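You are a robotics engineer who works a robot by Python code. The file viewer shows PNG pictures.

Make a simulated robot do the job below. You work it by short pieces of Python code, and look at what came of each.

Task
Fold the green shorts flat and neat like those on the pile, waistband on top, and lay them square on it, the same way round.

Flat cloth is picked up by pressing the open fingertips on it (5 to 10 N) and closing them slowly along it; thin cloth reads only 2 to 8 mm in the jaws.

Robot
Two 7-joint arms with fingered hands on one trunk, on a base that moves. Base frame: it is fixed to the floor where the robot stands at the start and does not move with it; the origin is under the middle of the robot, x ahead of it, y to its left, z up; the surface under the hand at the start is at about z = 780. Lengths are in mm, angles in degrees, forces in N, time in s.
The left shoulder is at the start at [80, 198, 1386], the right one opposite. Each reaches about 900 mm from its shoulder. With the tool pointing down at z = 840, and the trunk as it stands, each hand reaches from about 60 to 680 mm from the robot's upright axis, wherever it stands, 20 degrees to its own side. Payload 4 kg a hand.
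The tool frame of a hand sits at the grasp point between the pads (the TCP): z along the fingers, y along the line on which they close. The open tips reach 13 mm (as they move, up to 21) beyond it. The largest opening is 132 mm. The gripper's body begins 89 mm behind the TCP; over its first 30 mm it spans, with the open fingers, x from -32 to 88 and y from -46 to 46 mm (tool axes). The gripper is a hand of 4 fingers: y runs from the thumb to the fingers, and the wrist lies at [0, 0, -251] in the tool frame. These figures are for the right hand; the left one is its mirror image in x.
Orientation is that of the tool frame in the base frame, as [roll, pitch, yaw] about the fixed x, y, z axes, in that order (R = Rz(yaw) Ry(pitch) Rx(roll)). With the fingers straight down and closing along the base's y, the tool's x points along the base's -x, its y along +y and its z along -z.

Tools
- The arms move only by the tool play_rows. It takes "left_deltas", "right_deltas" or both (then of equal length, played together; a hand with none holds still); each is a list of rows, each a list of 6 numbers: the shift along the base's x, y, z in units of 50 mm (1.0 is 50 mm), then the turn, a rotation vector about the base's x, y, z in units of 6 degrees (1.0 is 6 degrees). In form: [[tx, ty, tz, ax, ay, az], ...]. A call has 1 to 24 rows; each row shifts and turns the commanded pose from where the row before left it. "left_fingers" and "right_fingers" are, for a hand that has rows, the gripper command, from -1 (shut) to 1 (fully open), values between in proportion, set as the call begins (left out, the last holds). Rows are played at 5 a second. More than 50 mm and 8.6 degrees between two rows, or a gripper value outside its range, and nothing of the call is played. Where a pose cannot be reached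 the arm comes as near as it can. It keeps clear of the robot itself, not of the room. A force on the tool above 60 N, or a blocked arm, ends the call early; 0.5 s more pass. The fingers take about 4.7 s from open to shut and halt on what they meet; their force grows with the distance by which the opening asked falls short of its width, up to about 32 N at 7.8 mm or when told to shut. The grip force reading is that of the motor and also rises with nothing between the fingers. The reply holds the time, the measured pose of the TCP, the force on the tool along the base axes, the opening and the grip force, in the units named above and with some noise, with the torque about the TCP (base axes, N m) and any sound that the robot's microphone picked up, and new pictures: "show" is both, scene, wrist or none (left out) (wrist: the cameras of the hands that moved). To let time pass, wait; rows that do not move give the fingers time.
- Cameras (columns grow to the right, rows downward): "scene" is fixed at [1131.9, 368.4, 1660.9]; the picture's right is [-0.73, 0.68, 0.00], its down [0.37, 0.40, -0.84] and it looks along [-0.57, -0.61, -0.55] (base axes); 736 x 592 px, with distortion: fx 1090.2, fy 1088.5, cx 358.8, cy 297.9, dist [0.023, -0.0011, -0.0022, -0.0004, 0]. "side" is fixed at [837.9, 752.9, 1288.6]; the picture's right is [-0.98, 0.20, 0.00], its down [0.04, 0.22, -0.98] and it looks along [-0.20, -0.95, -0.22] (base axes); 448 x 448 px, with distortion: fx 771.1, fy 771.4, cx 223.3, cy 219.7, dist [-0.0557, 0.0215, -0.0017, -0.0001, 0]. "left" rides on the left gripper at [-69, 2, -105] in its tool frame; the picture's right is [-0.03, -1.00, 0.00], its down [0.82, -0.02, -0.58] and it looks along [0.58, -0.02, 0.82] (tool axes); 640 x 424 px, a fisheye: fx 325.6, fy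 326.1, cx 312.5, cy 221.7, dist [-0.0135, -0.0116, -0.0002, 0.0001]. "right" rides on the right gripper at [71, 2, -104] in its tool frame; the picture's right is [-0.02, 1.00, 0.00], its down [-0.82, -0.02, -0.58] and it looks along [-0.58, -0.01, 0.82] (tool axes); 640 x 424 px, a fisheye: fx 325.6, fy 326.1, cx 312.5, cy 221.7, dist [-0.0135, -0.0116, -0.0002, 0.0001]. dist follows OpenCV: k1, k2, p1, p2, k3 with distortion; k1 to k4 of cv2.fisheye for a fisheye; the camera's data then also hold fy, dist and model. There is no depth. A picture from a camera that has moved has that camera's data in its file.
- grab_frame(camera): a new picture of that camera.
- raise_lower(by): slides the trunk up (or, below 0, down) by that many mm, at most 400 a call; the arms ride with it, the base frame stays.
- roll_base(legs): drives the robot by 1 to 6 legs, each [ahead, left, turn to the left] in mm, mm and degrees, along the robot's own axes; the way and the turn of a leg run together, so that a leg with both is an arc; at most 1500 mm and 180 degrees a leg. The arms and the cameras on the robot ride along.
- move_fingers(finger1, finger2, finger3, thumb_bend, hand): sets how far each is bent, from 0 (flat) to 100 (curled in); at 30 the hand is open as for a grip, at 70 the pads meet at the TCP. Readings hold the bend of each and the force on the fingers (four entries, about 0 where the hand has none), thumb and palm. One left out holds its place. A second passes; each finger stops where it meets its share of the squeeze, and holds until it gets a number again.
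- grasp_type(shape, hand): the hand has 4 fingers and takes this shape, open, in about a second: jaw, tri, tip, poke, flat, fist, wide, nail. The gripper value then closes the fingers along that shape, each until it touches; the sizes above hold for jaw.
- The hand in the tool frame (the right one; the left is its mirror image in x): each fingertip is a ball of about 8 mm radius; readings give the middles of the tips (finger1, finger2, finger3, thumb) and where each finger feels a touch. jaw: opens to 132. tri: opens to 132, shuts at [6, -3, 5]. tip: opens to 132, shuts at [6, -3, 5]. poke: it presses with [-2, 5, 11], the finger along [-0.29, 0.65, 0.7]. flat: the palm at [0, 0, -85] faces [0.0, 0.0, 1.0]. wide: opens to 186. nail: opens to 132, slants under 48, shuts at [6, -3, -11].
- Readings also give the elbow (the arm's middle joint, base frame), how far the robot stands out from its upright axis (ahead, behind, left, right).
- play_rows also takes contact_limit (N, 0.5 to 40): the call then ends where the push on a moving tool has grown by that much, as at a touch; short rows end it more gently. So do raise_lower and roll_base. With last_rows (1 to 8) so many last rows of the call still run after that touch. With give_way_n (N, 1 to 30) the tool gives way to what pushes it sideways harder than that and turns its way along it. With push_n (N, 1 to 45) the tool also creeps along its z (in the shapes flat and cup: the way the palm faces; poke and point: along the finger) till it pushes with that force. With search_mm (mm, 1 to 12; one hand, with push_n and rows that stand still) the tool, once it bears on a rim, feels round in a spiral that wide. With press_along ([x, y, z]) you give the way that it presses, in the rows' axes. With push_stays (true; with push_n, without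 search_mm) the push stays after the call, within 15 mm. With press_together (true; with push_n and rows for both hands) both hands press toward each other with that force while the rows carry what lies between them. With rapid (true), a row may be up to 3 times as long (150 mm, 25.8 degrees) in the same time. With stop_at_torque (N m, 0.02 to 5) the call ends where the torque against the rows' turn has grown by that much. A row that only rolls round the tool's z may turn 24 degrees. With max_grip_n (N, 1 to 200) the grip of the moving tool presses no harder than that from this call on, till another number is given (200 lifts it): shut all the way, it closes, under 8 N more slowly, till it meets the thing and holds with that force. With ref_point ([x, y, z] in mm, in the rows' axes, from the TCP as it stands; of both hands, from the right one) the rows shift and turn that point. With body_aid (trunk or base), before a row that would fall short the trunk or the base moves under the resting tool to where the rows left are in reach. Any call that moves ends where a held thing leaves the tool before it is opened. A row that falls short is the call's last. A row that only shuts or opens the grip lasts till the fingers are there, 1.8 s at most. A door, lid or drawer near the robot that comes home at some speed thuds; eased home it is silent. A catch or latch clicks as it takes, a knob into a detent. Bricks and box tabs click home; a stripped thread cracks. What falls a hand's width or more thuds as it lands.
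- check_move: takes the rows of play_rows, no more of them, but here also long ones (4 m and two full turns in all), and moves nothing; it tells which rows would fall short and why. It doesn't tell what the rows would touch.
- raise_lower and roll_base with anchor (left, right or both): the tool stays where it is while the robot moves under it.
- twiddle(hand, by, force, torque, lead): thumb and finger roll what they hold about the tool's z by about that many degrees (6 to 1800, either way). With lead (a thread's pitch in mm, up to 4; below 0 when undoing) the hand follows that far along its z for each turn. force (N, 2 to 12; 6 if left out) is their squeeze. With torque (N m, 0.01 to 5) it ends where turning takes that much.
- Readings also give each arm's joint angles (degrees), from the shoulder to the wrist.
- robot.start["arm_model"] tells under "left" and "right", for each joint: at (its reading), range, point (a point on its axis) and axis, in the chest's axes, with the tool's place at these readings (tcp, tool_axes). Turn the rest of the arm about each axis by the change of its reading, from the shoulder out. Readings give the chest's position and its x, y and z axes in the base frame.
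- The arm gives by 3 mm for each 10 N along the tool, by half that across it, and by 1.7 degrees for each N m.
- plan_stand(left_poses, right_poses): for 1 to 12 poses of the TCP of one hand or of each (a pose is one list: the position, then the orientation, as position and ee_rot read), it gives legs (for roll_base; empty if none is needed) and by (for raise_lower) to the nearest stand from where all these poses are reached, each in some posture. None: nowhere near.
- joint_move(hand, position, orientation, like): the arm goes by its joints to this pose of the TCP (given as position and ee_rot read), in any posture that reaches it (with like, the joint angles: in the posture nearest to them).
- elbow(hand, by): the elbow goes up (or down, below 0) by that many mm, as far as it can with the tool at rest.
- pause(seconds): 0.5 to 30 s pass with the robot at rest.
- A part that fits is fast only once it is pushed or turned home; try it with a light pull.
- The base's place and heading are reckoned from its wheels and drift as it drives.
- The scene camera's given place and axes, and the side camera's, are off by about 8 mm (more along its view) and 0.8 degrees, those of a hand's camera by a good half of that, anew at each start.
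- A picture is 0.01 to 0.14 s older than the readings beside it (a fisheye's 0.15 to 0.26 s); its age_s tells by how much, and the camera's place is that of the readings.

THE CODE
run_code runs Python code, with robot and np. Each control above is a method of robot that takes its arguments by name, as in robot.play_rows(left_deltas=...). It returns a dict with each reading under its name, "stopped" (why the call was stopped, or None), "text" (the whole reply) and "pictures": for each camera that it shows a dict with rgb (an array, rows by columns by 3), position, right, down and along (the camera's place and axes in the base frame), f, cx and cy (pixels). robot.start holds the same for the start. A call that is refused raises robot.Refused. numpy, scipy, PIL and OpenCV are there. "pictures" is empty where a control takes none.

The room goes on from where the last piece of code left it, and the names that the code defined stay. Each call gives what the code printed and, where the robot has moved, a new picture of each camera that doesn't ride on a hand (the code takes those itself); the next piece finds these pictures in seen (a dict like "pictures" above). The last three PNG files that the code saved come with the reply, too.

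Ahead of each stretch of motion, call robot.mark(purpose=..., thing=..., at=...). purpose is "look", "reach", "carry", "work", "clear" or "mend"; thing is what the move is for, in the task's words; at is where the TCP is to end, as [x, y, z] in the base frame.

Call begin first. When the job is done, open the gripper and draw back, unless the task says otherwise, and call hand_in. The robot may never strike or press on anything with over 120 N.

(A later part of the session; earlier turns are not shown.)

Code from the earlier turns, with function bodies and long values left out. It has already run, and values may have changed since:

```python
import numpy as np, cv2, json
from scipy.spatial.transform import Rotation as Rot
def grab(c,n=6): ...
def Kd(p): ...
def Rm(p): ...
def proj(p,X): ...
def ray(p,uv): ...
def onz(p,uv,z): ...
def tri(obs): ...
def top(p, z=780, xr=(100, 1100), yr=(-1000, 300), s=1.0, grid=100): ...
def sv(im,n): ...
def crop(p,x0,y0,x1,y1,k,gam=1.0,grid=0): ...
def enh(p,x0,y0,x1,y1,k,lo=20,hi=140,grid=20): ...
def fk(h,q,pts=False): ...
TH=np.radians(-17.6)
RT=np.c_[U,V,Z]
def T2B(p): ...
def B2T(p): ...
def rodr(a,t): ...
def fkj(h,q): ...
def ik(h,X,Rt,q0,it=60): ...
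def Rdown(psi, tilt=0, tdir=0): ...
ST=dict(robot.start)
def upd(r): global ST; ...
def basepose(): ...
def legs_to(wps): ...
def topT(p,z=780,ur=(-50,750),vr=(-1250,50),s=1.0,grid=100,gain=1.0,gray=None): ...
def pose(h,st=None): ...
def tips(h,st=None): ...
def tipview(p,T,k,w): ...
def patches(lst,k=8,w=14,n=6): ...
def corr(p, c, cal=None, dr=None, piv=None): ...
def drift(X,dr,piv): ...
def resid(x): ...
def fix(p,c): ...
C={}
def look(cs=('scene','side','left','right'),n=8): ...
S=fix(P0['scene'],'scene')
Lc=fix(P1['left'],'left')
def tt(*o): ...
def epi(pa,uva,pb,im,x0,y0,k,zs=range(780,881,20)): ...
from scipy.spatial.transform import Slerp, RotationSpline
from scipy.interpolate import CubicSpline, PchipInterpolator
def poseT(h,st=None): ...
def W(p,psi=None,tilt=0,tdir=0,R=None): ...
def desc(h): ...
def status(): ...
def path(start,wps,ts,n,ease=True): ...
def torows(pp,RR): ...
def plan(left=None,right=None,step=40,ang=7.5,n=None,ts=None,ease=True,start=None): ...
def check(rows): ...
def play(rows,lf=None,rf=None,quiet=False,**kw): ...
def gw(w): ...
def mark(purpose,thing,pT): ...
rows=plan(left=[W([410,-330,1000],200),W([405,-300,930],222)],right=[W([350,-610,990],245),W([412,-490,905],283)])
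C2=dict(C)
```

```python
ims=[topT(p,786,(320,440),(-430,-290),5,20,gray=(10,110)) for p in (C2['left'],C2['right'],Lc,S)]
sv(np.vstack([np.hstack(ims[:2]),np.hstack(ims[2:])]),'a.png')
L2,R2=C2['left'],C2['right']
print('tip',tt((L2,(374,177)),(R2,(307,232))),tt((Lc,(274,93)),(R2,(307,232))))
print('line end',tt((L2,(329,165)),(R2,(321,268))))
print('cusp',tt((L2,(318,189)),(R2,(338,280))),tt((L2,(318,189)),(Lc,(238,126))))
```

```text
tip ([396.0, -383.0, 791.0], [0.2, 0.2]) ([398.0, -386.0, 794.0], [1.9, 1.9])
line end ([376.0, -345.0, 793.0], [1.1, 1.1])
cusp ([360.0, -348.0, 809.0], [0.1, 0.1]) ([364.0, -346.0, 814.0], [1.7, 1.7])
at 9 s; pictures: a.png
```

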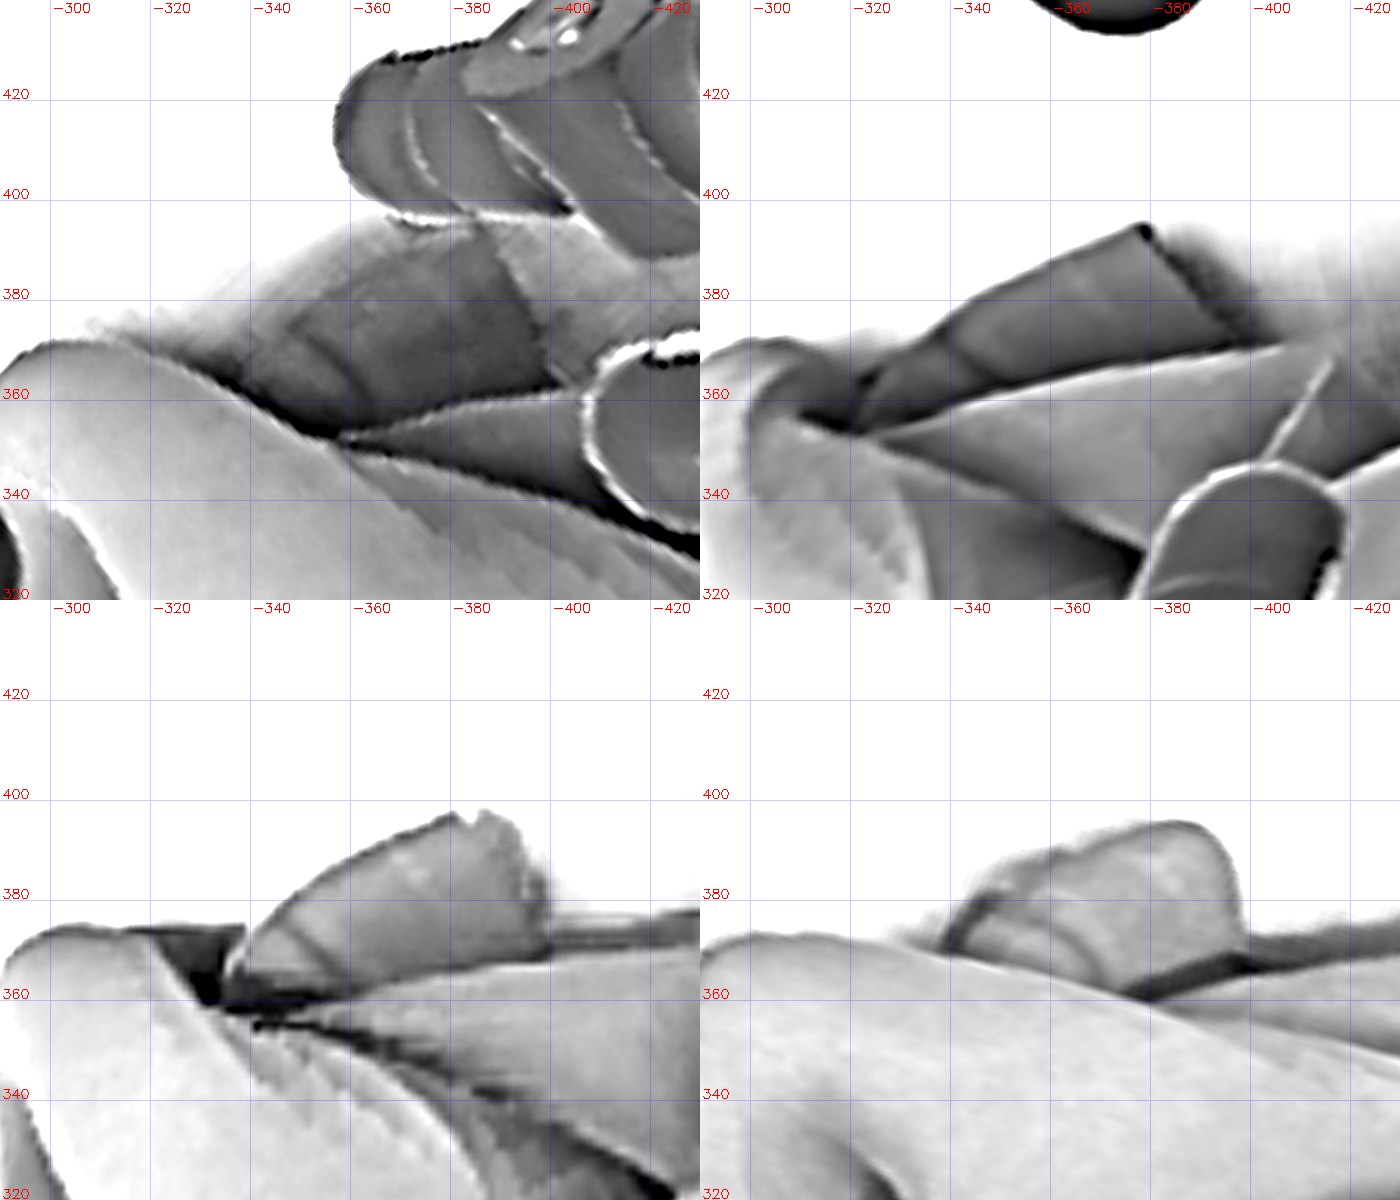

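```python
mark('reach','waistband corner of the green shorts',[394,-360,812])
rows=plan(left=[W([400,-352,860],205),W([395,-359.5,812],202.5)],right=[W([415,-540,925],278),W([415,-570,940],272)],step=25)
play(rows,lf=gw(29))
print(B2T(tips('left')).round(1))
look(n=8)
def drawtips(p,h,im,x0,y0,k,z):
    for t in tips(h):
        t=t.copy(); t[2]=z; u=proj(p,t)[0]; cv2.drawMarker(im,(int((u[0]-x0+.5)*k),int((u[1]-y0+.5)*k)),(255,0,0),0,12,1)
    return im
sv(drawtips(C['left'],'left',crop(C['left'],180,90,460,310,4,0.6),180,90,4,790),'a.png')
sv(crop(C['right'],0,0,640,424,2,0.8),'b.png')
```

```text
left joints allow a turn about the tool's z of: [90.0, -250.0]
right joints allow a turn about the tool's z of: [230.0, -140.0]
t 10.6 stopped None base [-133. -397.] 0.2 chest z 1386.0
left T[395.5, -360.2, 812.6] x=[-0.92, -0.38, -0.0] z=[-0.0, 0.01, -1.0] w=30.0 gf=0.1 F=[0.3, 1.5, 1.3] ff=[0.0, 0.0, 0.0, 0.0, 0.1, 0.0] q=[-20, 10, 36, 38, 148, 102, -79]
right T[415.5, -570.8, 939.7] x=[0.04, -1.0, -0.01] z=[0.0, 0.01, -1.0] w=43.6 gf=0.0 F=[-0.0, 1.0, -0.1] ff=[0.1, 0.0, 0.0, 0.0, 0.0, 0.1] q=[-2, -1, 60, 43, 135, 128, -45]
[[ 404.  -333.7  808. ]
 [ 370.8 -346.7  807.2]
 [ 387.1 -387.7  807.9]
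 [ 420.9 -372.8  807.2]]
at 11 s; pictures: scene, side, a.png, b.png
```

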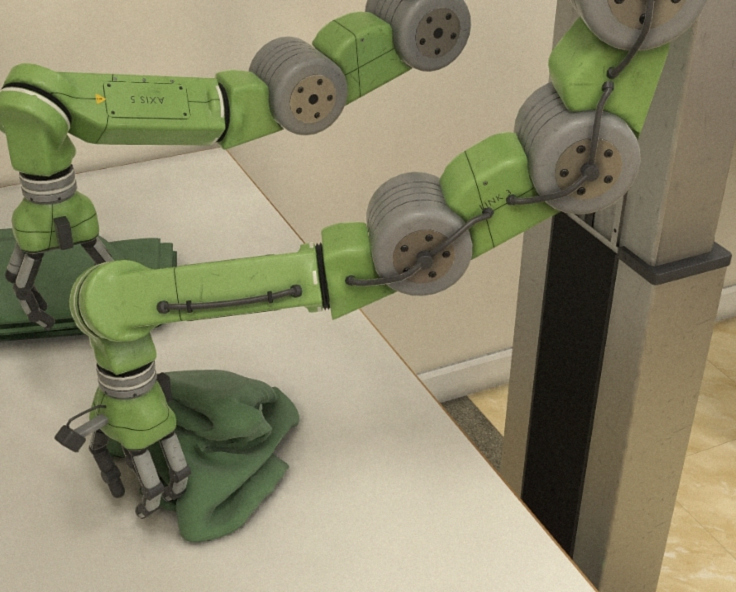

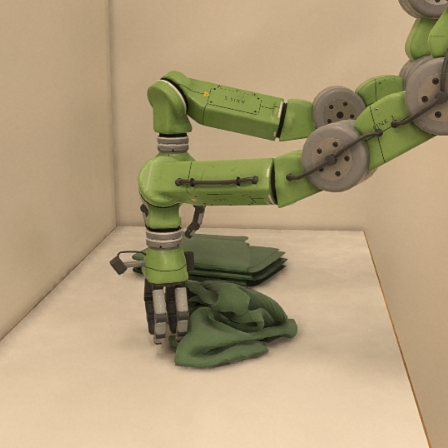

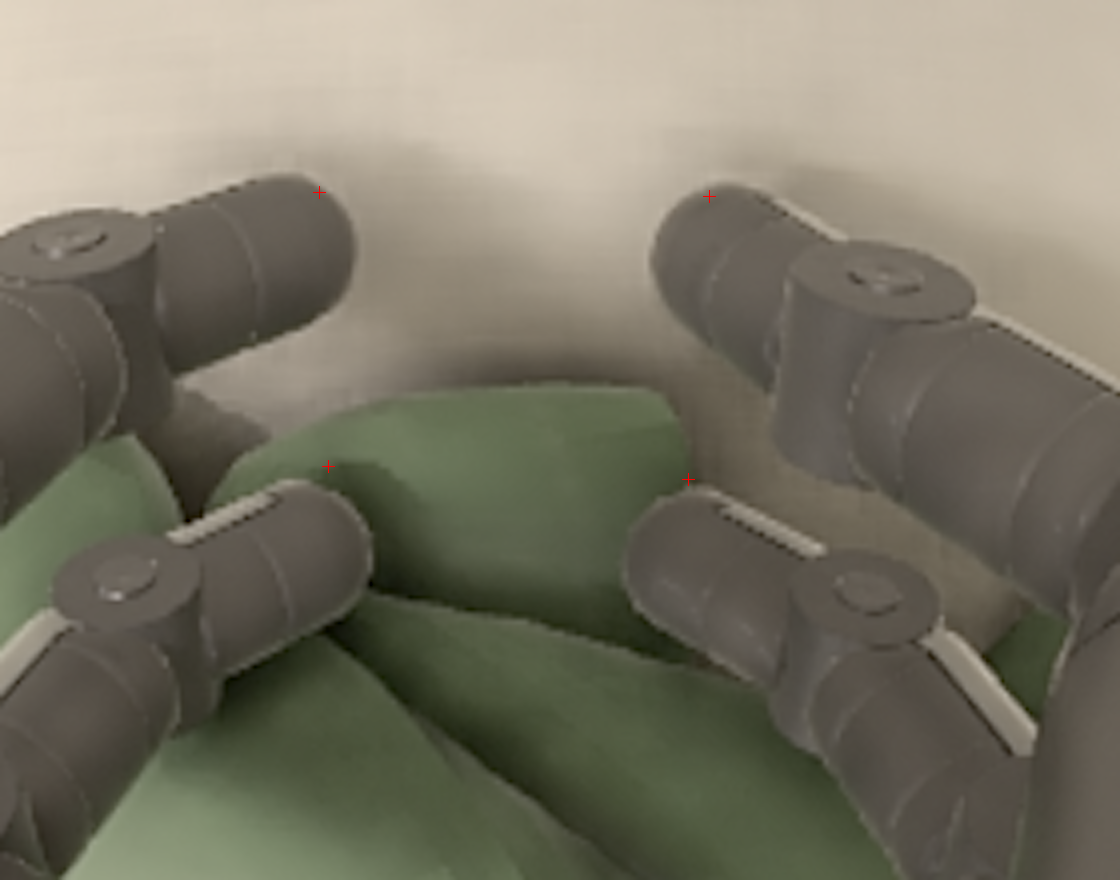

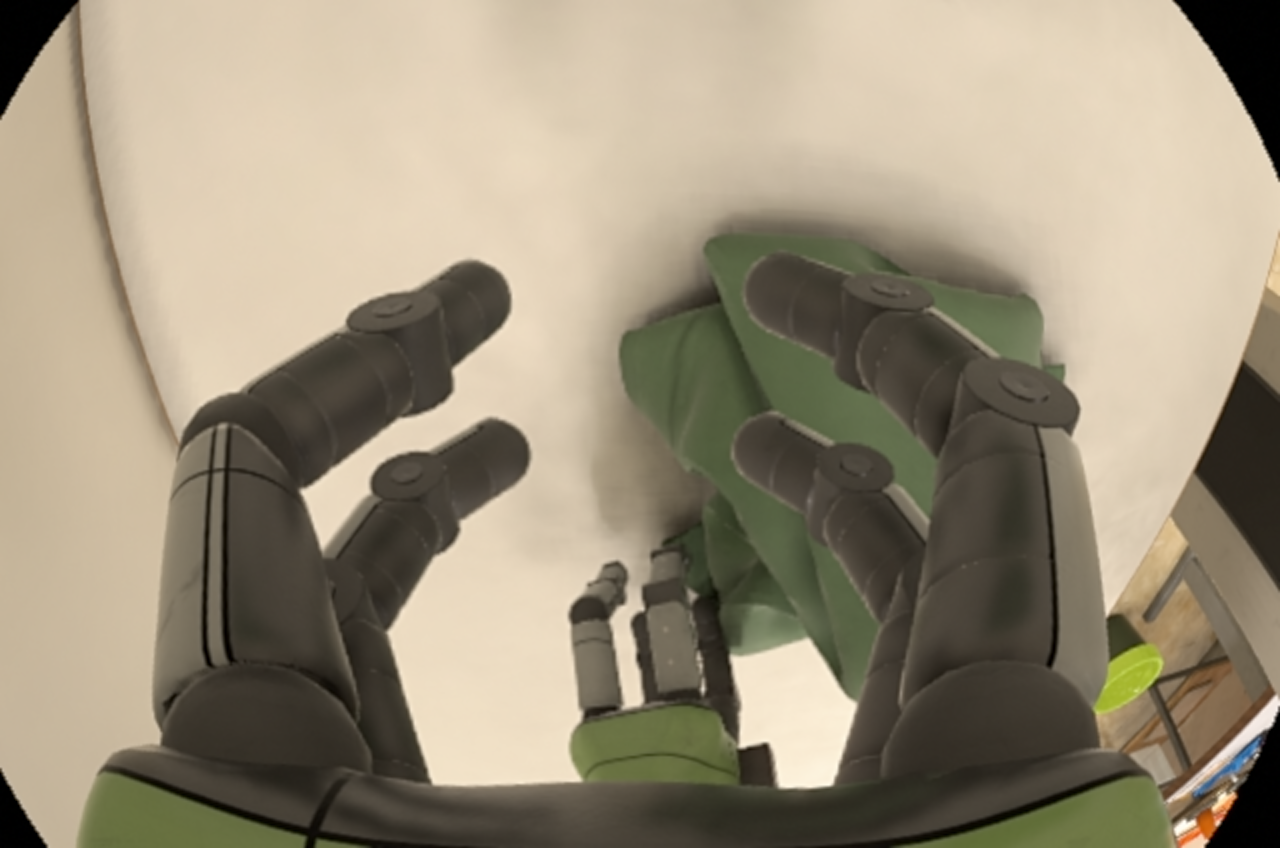

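```python
def still(n): return np.zeros((n,6))
def dT(d,n=1): return np.tile(np.r_[RT@np.array(d,float)/50/n,0,0,0],(n,1))
mark('reach','waistband corner of the green shorts',[391.5,-358.5,792])
play({'left':np.r_[dT([-4,1.7,-10]),dT([0,0,-6])]},quiet=True)
r=play({'left':still(6)},push_n=7)
print(B2T(tips('left')).round(1))
look(('left',),4); sv(crop(C['left'],180,90,460,310,4,0.6),'a.png')
```

```text
left joints allow a turn about the tool's z of: [100.0, -250.0]
left joints allow a turn about the tool's z of: [100.0, -250.0]
t 13.0 stopped None base [-133. -397.] 0.2 chest z 1386.1
left T[392.4, -358.9, 796.3] x=[-0.92, -0.38, -0.0] z=[-0.0, 0.01, -1.0] w=30.0 gf=0.0 F=[0.5, 1.0, 9.1] ff=[0.0, 0.0, 0.0, 0.0, 0.0, 0.0] q=[-20, 11, 34, 37, 150, 98, -78]
right T[415.3, -570.5, 939.9] x=[0.04, -1.0, -0.01] z=[0.0, 0.01, -1.0] w=43.6 gf=0.0 F=[-0.1, 1.0, 0.0] ff=[0.0, 0.0, 0.0, 0.0, 0.1, 0.0] q=[-2, -1, 60, 43, 135, 128, -45]
[[ 400.9 -332.4  791.7]
 [ 367.2 -347.   791.5]
 [ 384.  -386.4  791.6]
 [ 417.7 -371.5  790.9]]
at 13 s; pictures: scene, side, a.png
```

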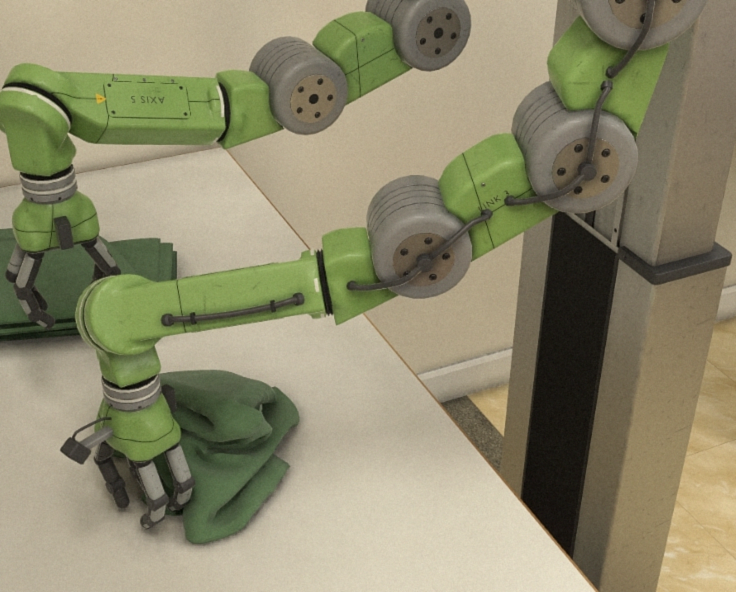

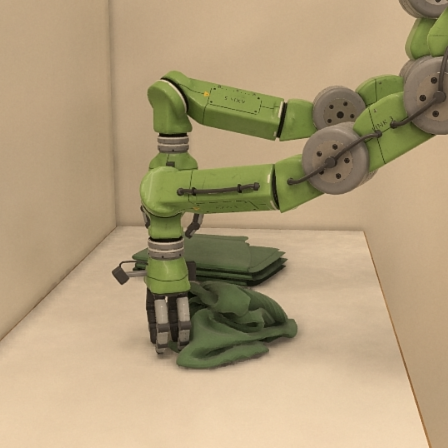

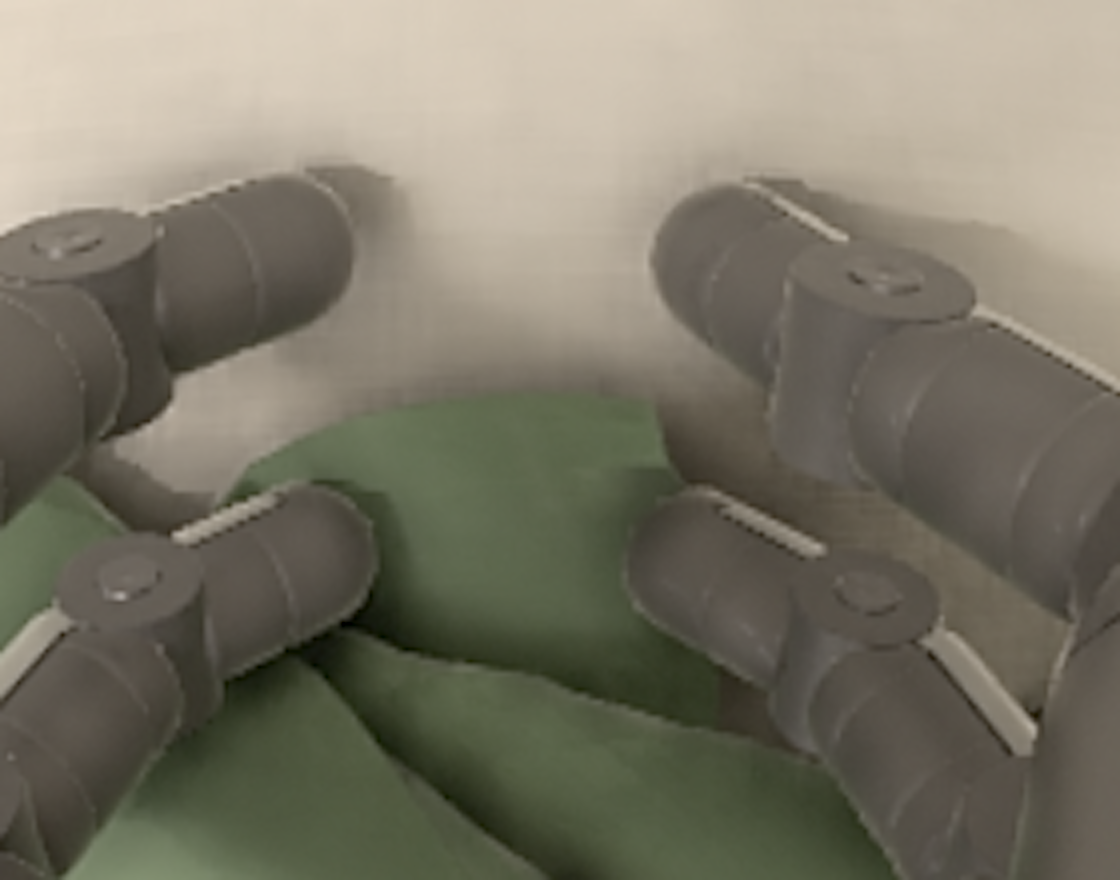

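```python
mark('reach','waistband corner of the green shorts',[392,-359,796])
r=play({'left':still(9)},lf=-1,push_n=7)
print(r['text'])
print(B2T(tips('left')).round(1))
look(('left','right'),4); sv(crop(C['left'],180,90,460,310,4,0.6),'a.png')
```

```text
left joints allow a turn about the tool's z of: [100.0, -250.0]
t 16.2 stopped None base [-133. -397.] 0.2 chest z 1386.1
left T[392.0, -358.9, 797.0] x=[-0.92, -0.38, -0.0] z=[0.0, 0.0, -1.0] w=0.0 gf=31.6 F=[1.8, -0.4, 7.0] ff=[0.0, 0.0, 0.1, 0.1, 0.0, 0.0] q=[-20, 11, 34, 37, 150, 98, -78]
right T[415.2, -570.4, 940.0] x=[0.04, -1.0, -0.01] z=[0.0, 0.01, -1.0] w=43.6 gf=0.1 F=[-0.1, 1.2, 0.0] ff=[0.0, 0.0, 0.0, 0.0, 0.1, 0.0] q=[-2, -1, 60, 43, 135, 128, -45]
clock: 16.2
left_position: [684.1, -460.6, 797.0]
left_ee_rot: [179.9, 0.1, -175.1]
left_force: [1.6, -0.9, 7.0]
left_mean force: [1.23, -0.4, 7.01]
left_moment: [0.19, 0.55, -0.02]
left_grip_width: 0.0
left_gripper_force: 31.6
left_shape: jaw
left_bend: [71.0, 70.0, 71.0, 70.0]
left_finger forces: [0.0, 0.0, 0.1, 0.1, 0.0, 0.0]
left_fingertips: [[-17.5, 6.3, 6.4], [17.9, 9.0, 4.1], [18.1, -7.3, 4.4], [-17.6, -3.2, 6.2]]
left_joint angles: [-20.1, 11.0, 33.8, 37.3, 149.7, 98.5, -77.6]
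left_elbow: [447.0, -279.0, 1127.0]
right_position: [642.3, -669.2, 940.0]
right_ee_rot: [-179.9, 0.3, -105.4]
right_force: [0.3, 1.2, 0.0]
right_mean force: [0.32, 1.11, -0.04]
right_moment: [-0.17, 0.1, -0.07]
right_grip_width: 43.6
right_gripper_force: 0.1
right_shape: jaw
right_bend: [57.0, 57.0, 57.0, 57.0]
right_finger forces: [0.0, 0.0, 0.0, 0.0, 0.1, 0.0]
right_fingertips: [[17.7, 30.1, 4.8], [-18.3, 30.6, 5.2], [-18.6, -29.6, 4.7], [17.6, -29.8, 3.8]]
right_joint angles: [-2.5, -0.7, 59.9, 42.9, 134.9, 127.6, -45.0]
right_elbow: [344.0, -590.0, 1163.0]
left joints allow a turn about the tool's z of: [100.0, -250.0]
trunk travel left (down, up): [-796.0, 44.0]
robot x, y, heading: [172.1, -338.3, -17.4]
stands out: [620.0, 280.0, 280.0, 280.0]
chest position: [173.8, -337.8, 1386.1]
chest axes: [[0.9539, -0.3002, -0.0017], [0.3002, 0.9539, 0.0004], [0.0015, -0.0009, 1.0]]
[[ 405.7 -346.3  790.6]
 [ 372.  -357.4  792.9]
 [ 378.  -372.5  792.6]
 [ 409.5 -355.1  790.8]]
at 16 s; pictures: scene, side, a.png
```

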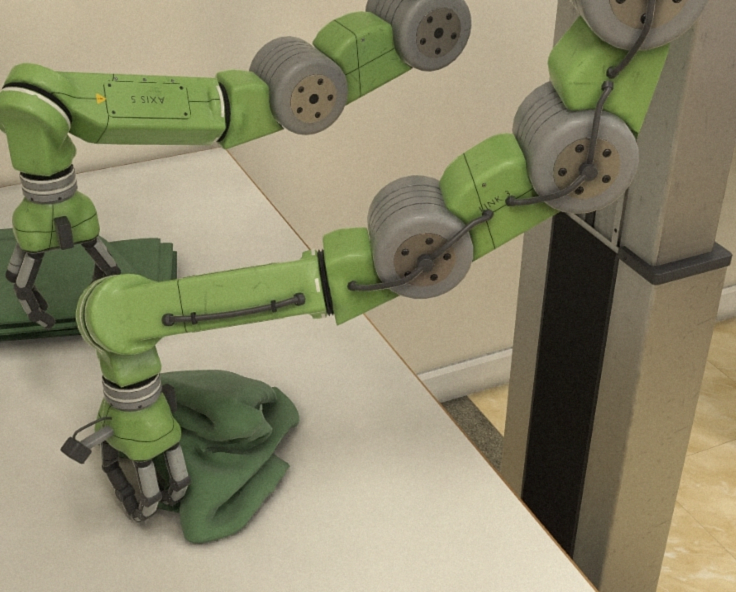

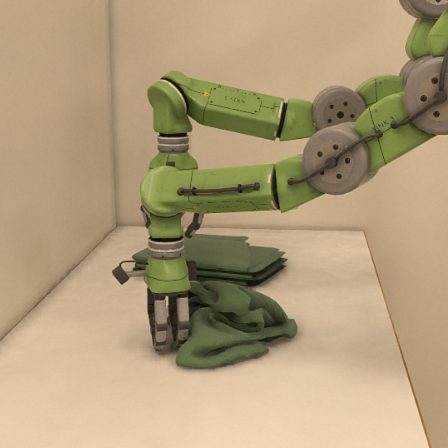

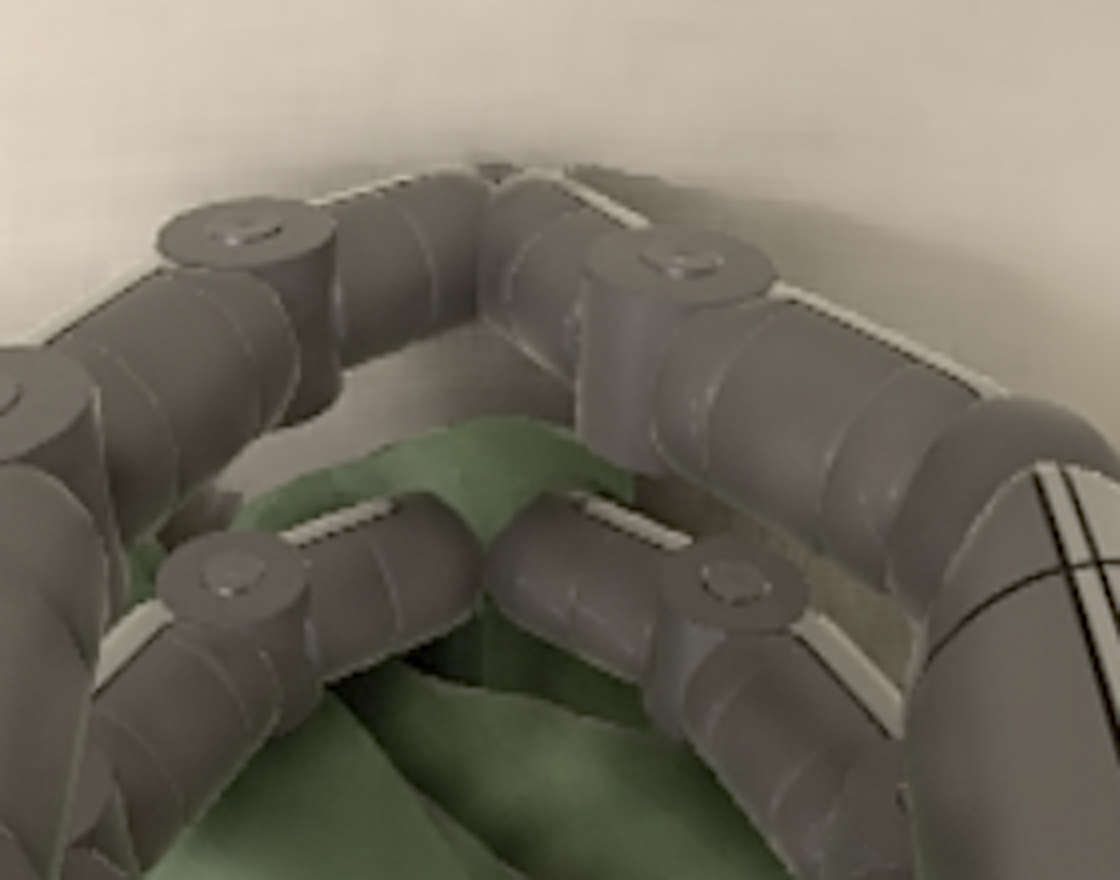

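```python
mark('work','waistband corner of the green shorts',[440,-335,850])
rows=plan(left=[W([405,-354,812],202.5),W([440,-335,850],205)],step=15)
play(rows); print(ST['left_fingertips'])
look(('left','right'),4); sv(crop(C['left'],0,0,640,424,2,0.7),'a.png'); sv(crop(C['right'],0,0,640,424,2,0.7),'b.png')
```

```text
left joints allow a turn about the tool's z of: [90.0, -260.0]
t 17.8 stopped None base [-133. -397.] 0.2 chest z 1386.0
left T[439.4, -334.0, 846.4] x=[-0.91, -0.42, 0.0] z=[0.0, -0.0, -1.0] w=0.0 gf=32.1 F=[0.4, 1.2, 0.0] ff=[0.1, 0.1, 0.1, 0.0, 0.0, 0.1] q=[-16, 18, 35, 34, 147, 104, -82]
right T[415.3, -569.9, 939.9] x=[0.04, -1.0, -0.01] z=[0.0, 0.01, -1.0] w=43.6 gf=0.1 F=[0.1, 0.9, 0.1] ff=[0.0, 0.0, 0.0, 0.0, 0.0, 0.1] q=[-3, -1, 60, 43, 135, 128, -45]
[[-17.5, 6.3, 6.4], [17.9, 9.0, 4.1], [17.9, -6.0, 3.4], [-17.6, -3.2, 6.2]]
at 18 s; pictures: scene, side, a.png, b.png
```

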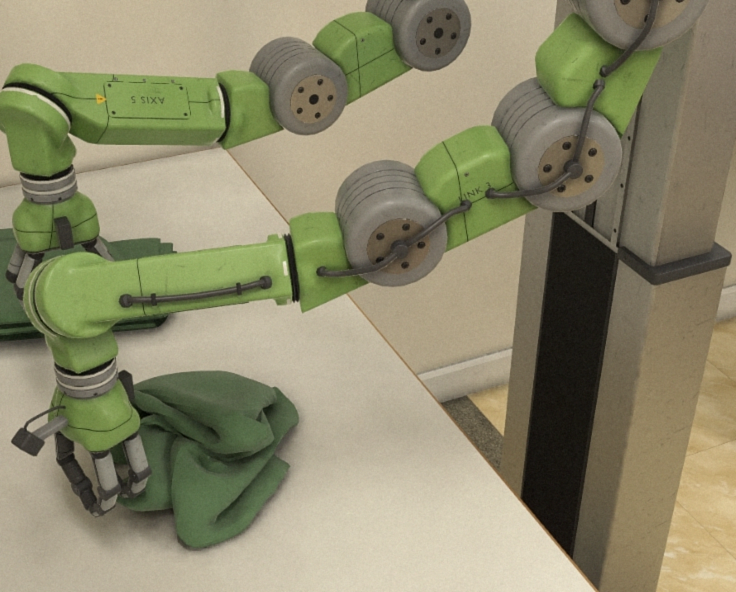

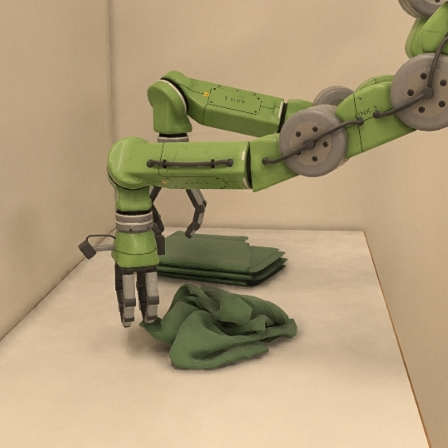

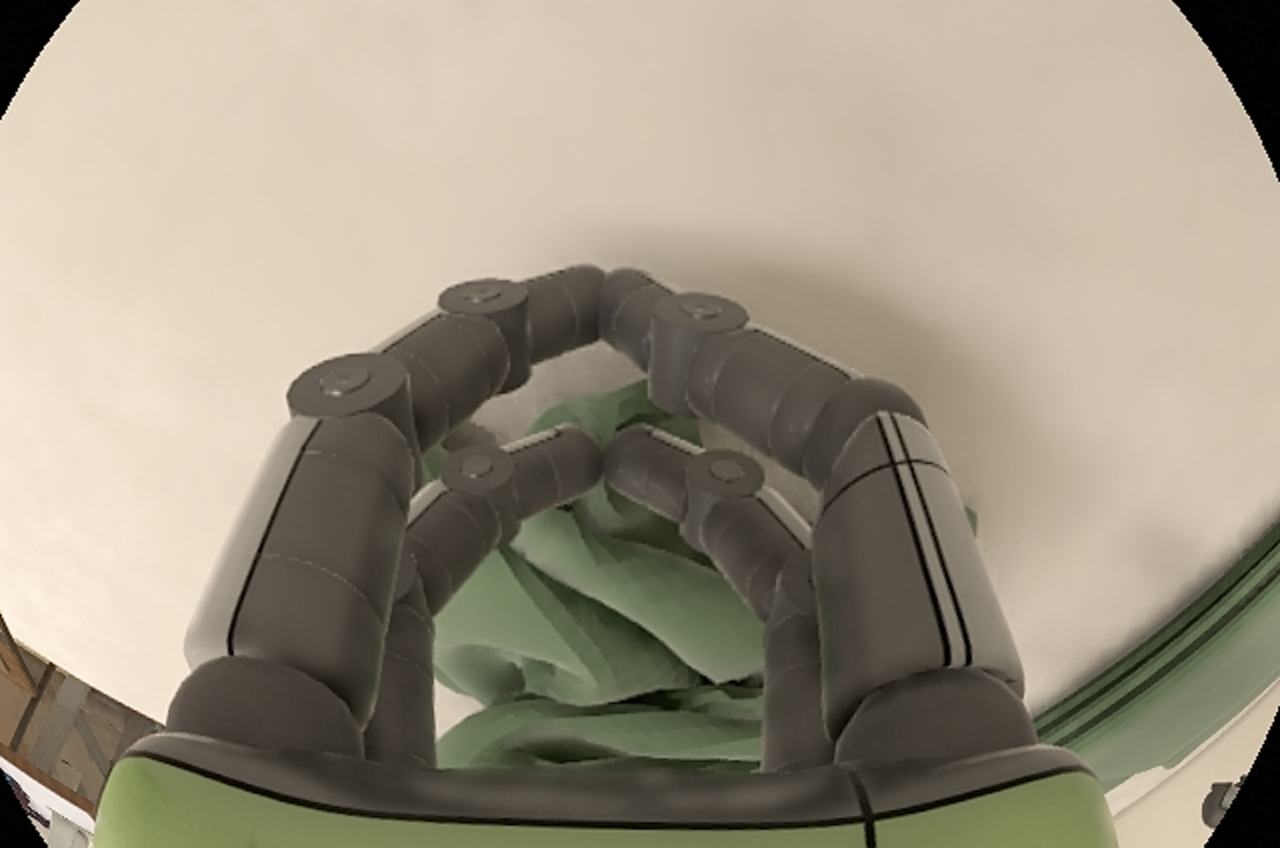

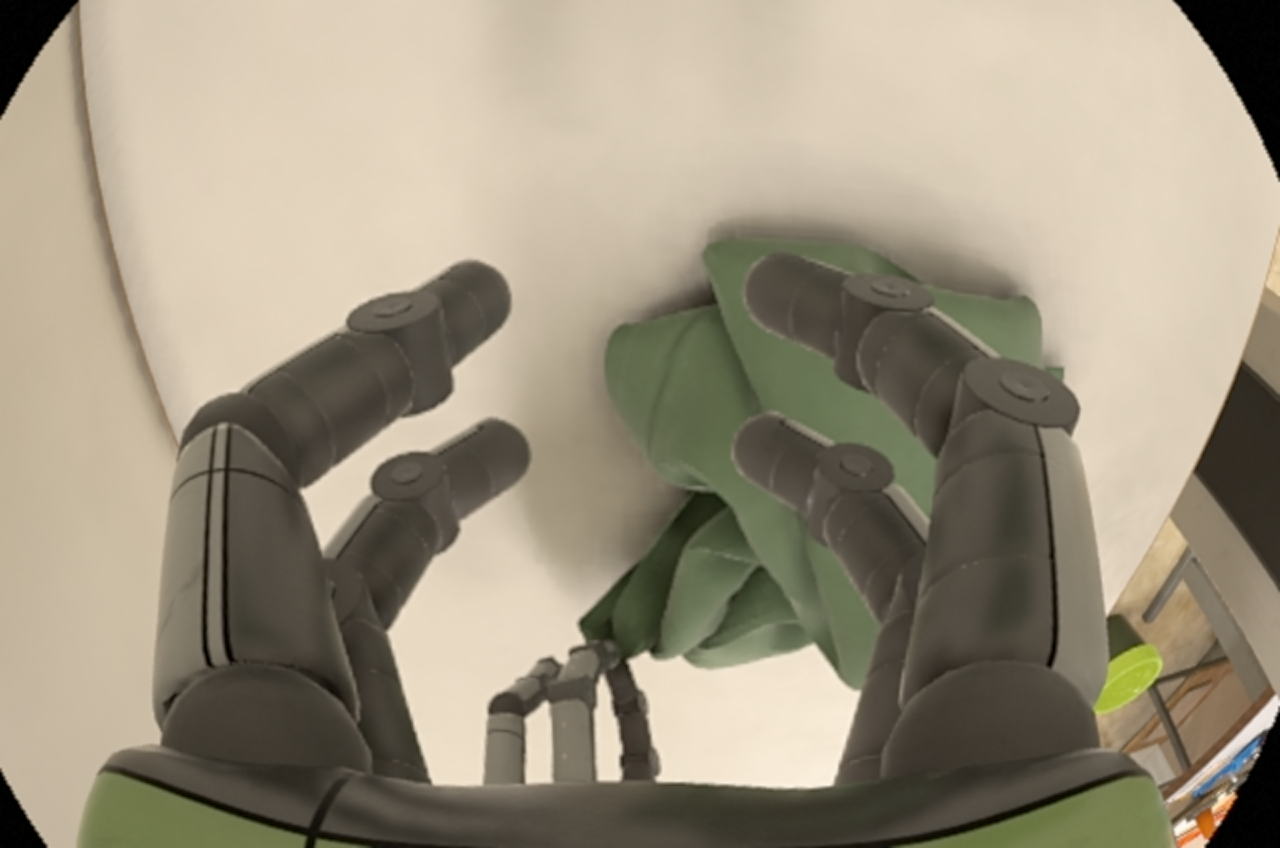

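```python
rows=plan(left=[W([440,-290,960],225,10,0),W([420,-220,1140],262,40,0)],right=[W([410,-580,945],272),W([400,-610,960],270)],step=35)
check(rows)
mark('work','green shorts',[420,-220,1140])
play(rows); print(ST['left_fingertips'])
look(n=8); sv(crop(C['left'],0,0,640,424,2,0.7),'a.png'); sv(crop(C['right'],0,0,640,424,2,0.7),'b.png')
```

```text
12 rows; every row is in reach
left fingertips at the last pose, as now bent (base frame): [[759.0, -319.0, 1134.0], [742.0, -351.0, 1130.0], [752.0, -356.0, 1139.0], [765.0, -322.0, 1140.0]]
right fingertips at the last pose, as now bent (base frame): [[582.0, -710.0, 955.0], [593.0, -676.0, 955.0], [650.0, -694.0, 955.0], [639.0, -728.0, 955.0]]
left joints allow a turn about the tool's z of: [130.0, -230.0]
right joints allow a turn about the tool's z of: [240.0, -130.0]
t 20.9 stopped None base [-133. -397.] 0.2 chest z 1386.0
left T[419.7, -220.3, 1139.8] x=[-0.11, -0.99, -0.09] z=[0.64, 0.0, -0.76] w=0.0 gf=31.8 F=[1.1, -0.2, 0.9] ff=[0.1, 0.0, 0.0, 0.0, 0.0, 0.1] q=[-4, -24, 68, 92, 137, 119, -46]
right T[400.1, -610.2, 959.9] x=[-0.0, -1.0, -0.0] z=[0.0, 0.0, -1.0] w=43.6 gf=0.0 F=[0.7, 0.5, -0.5] ff=[0.0, 0.0, 0.0, 0.0, 0.0, 0.0] q=[2, -6, 66, 44, 131, 133, -51]
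[[-17.5, 6.3, 6.4], [17.9, 9.0, 4.1], [17.9, -6.0, 3.4], [-17.6, -3.2, 6.2]]
at 21 s; pictures: scene, side, a.png, b.png
```

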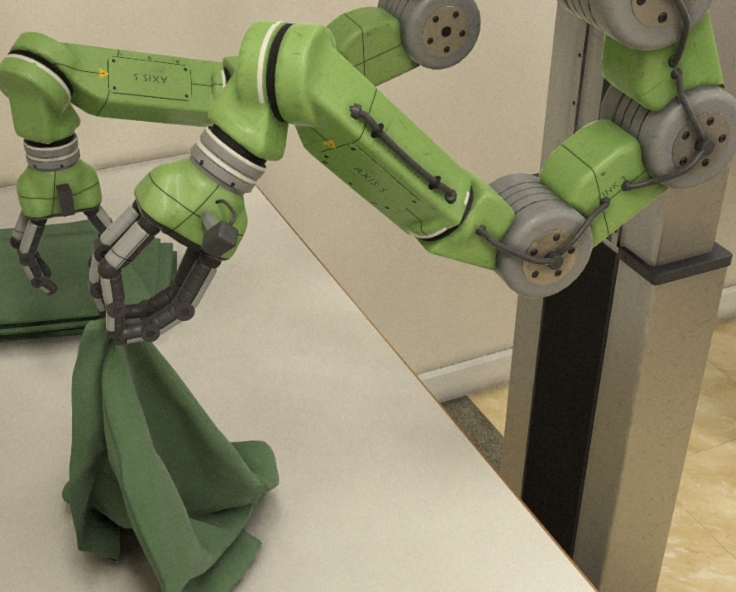

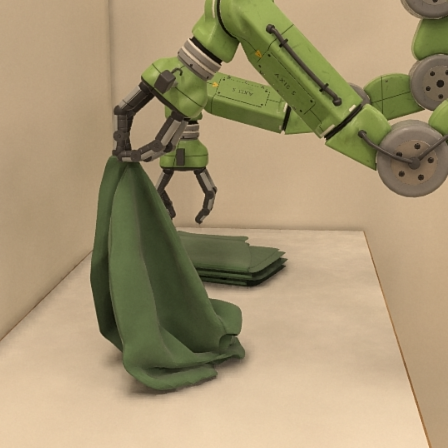

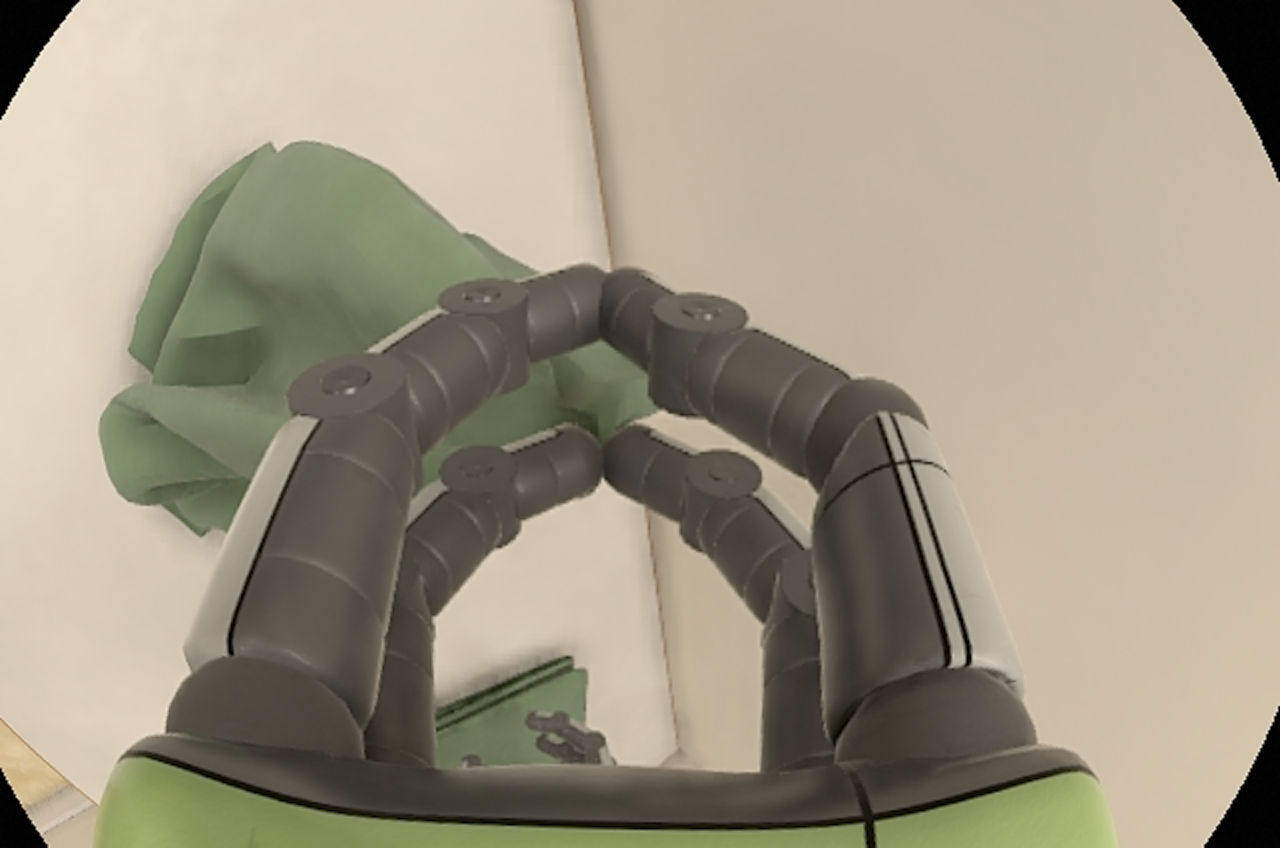

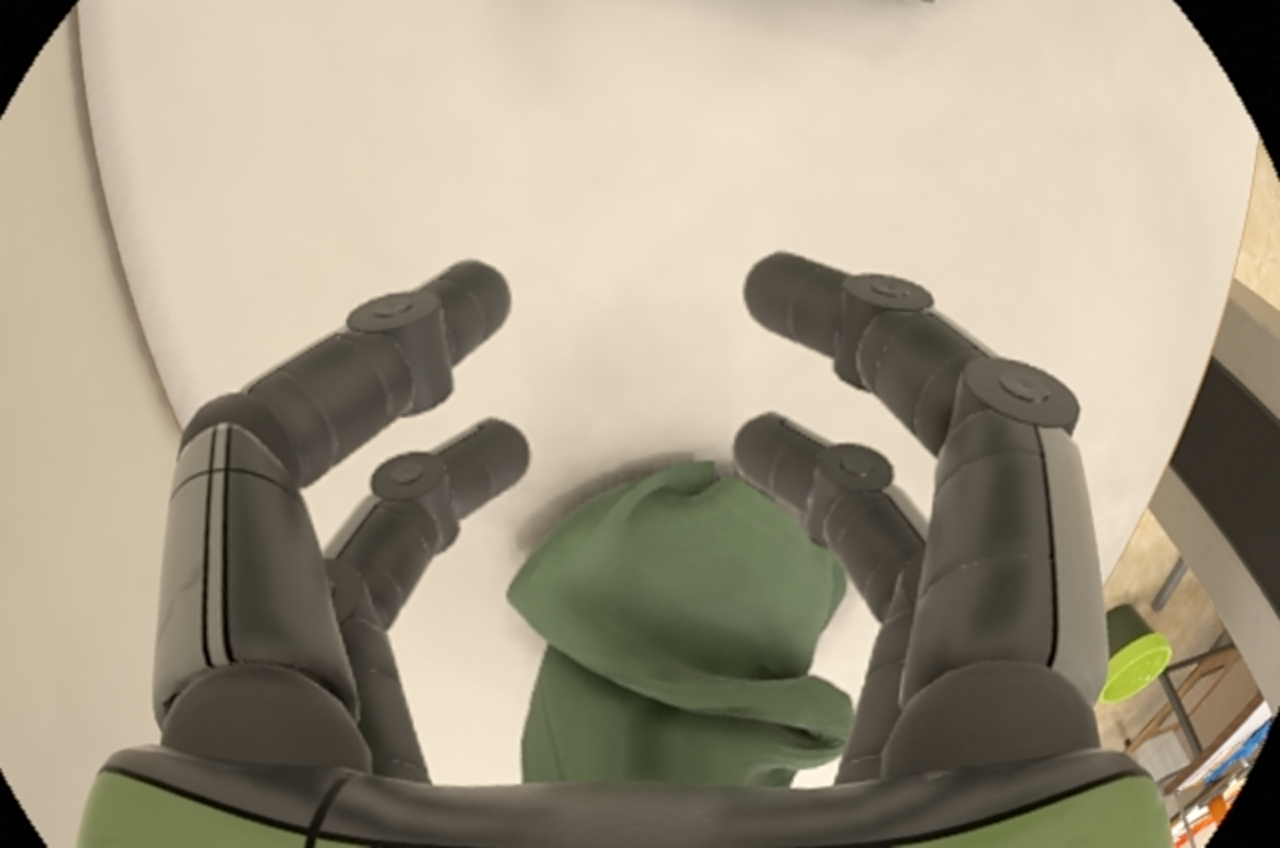

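```python
look(n=24); C3=dict(C)
sv(enh(C['scene'],50,300,290,592,4,15,120),'a.png'); sv(enh(C['side'],80,145,255,400,4.5,15,130),'b.png'); sv(enh(C['right'],240,220,440,400,6,20,150),'c.png')
```

```text
at 21 s; pictures: a.png, b.png, c.png
```

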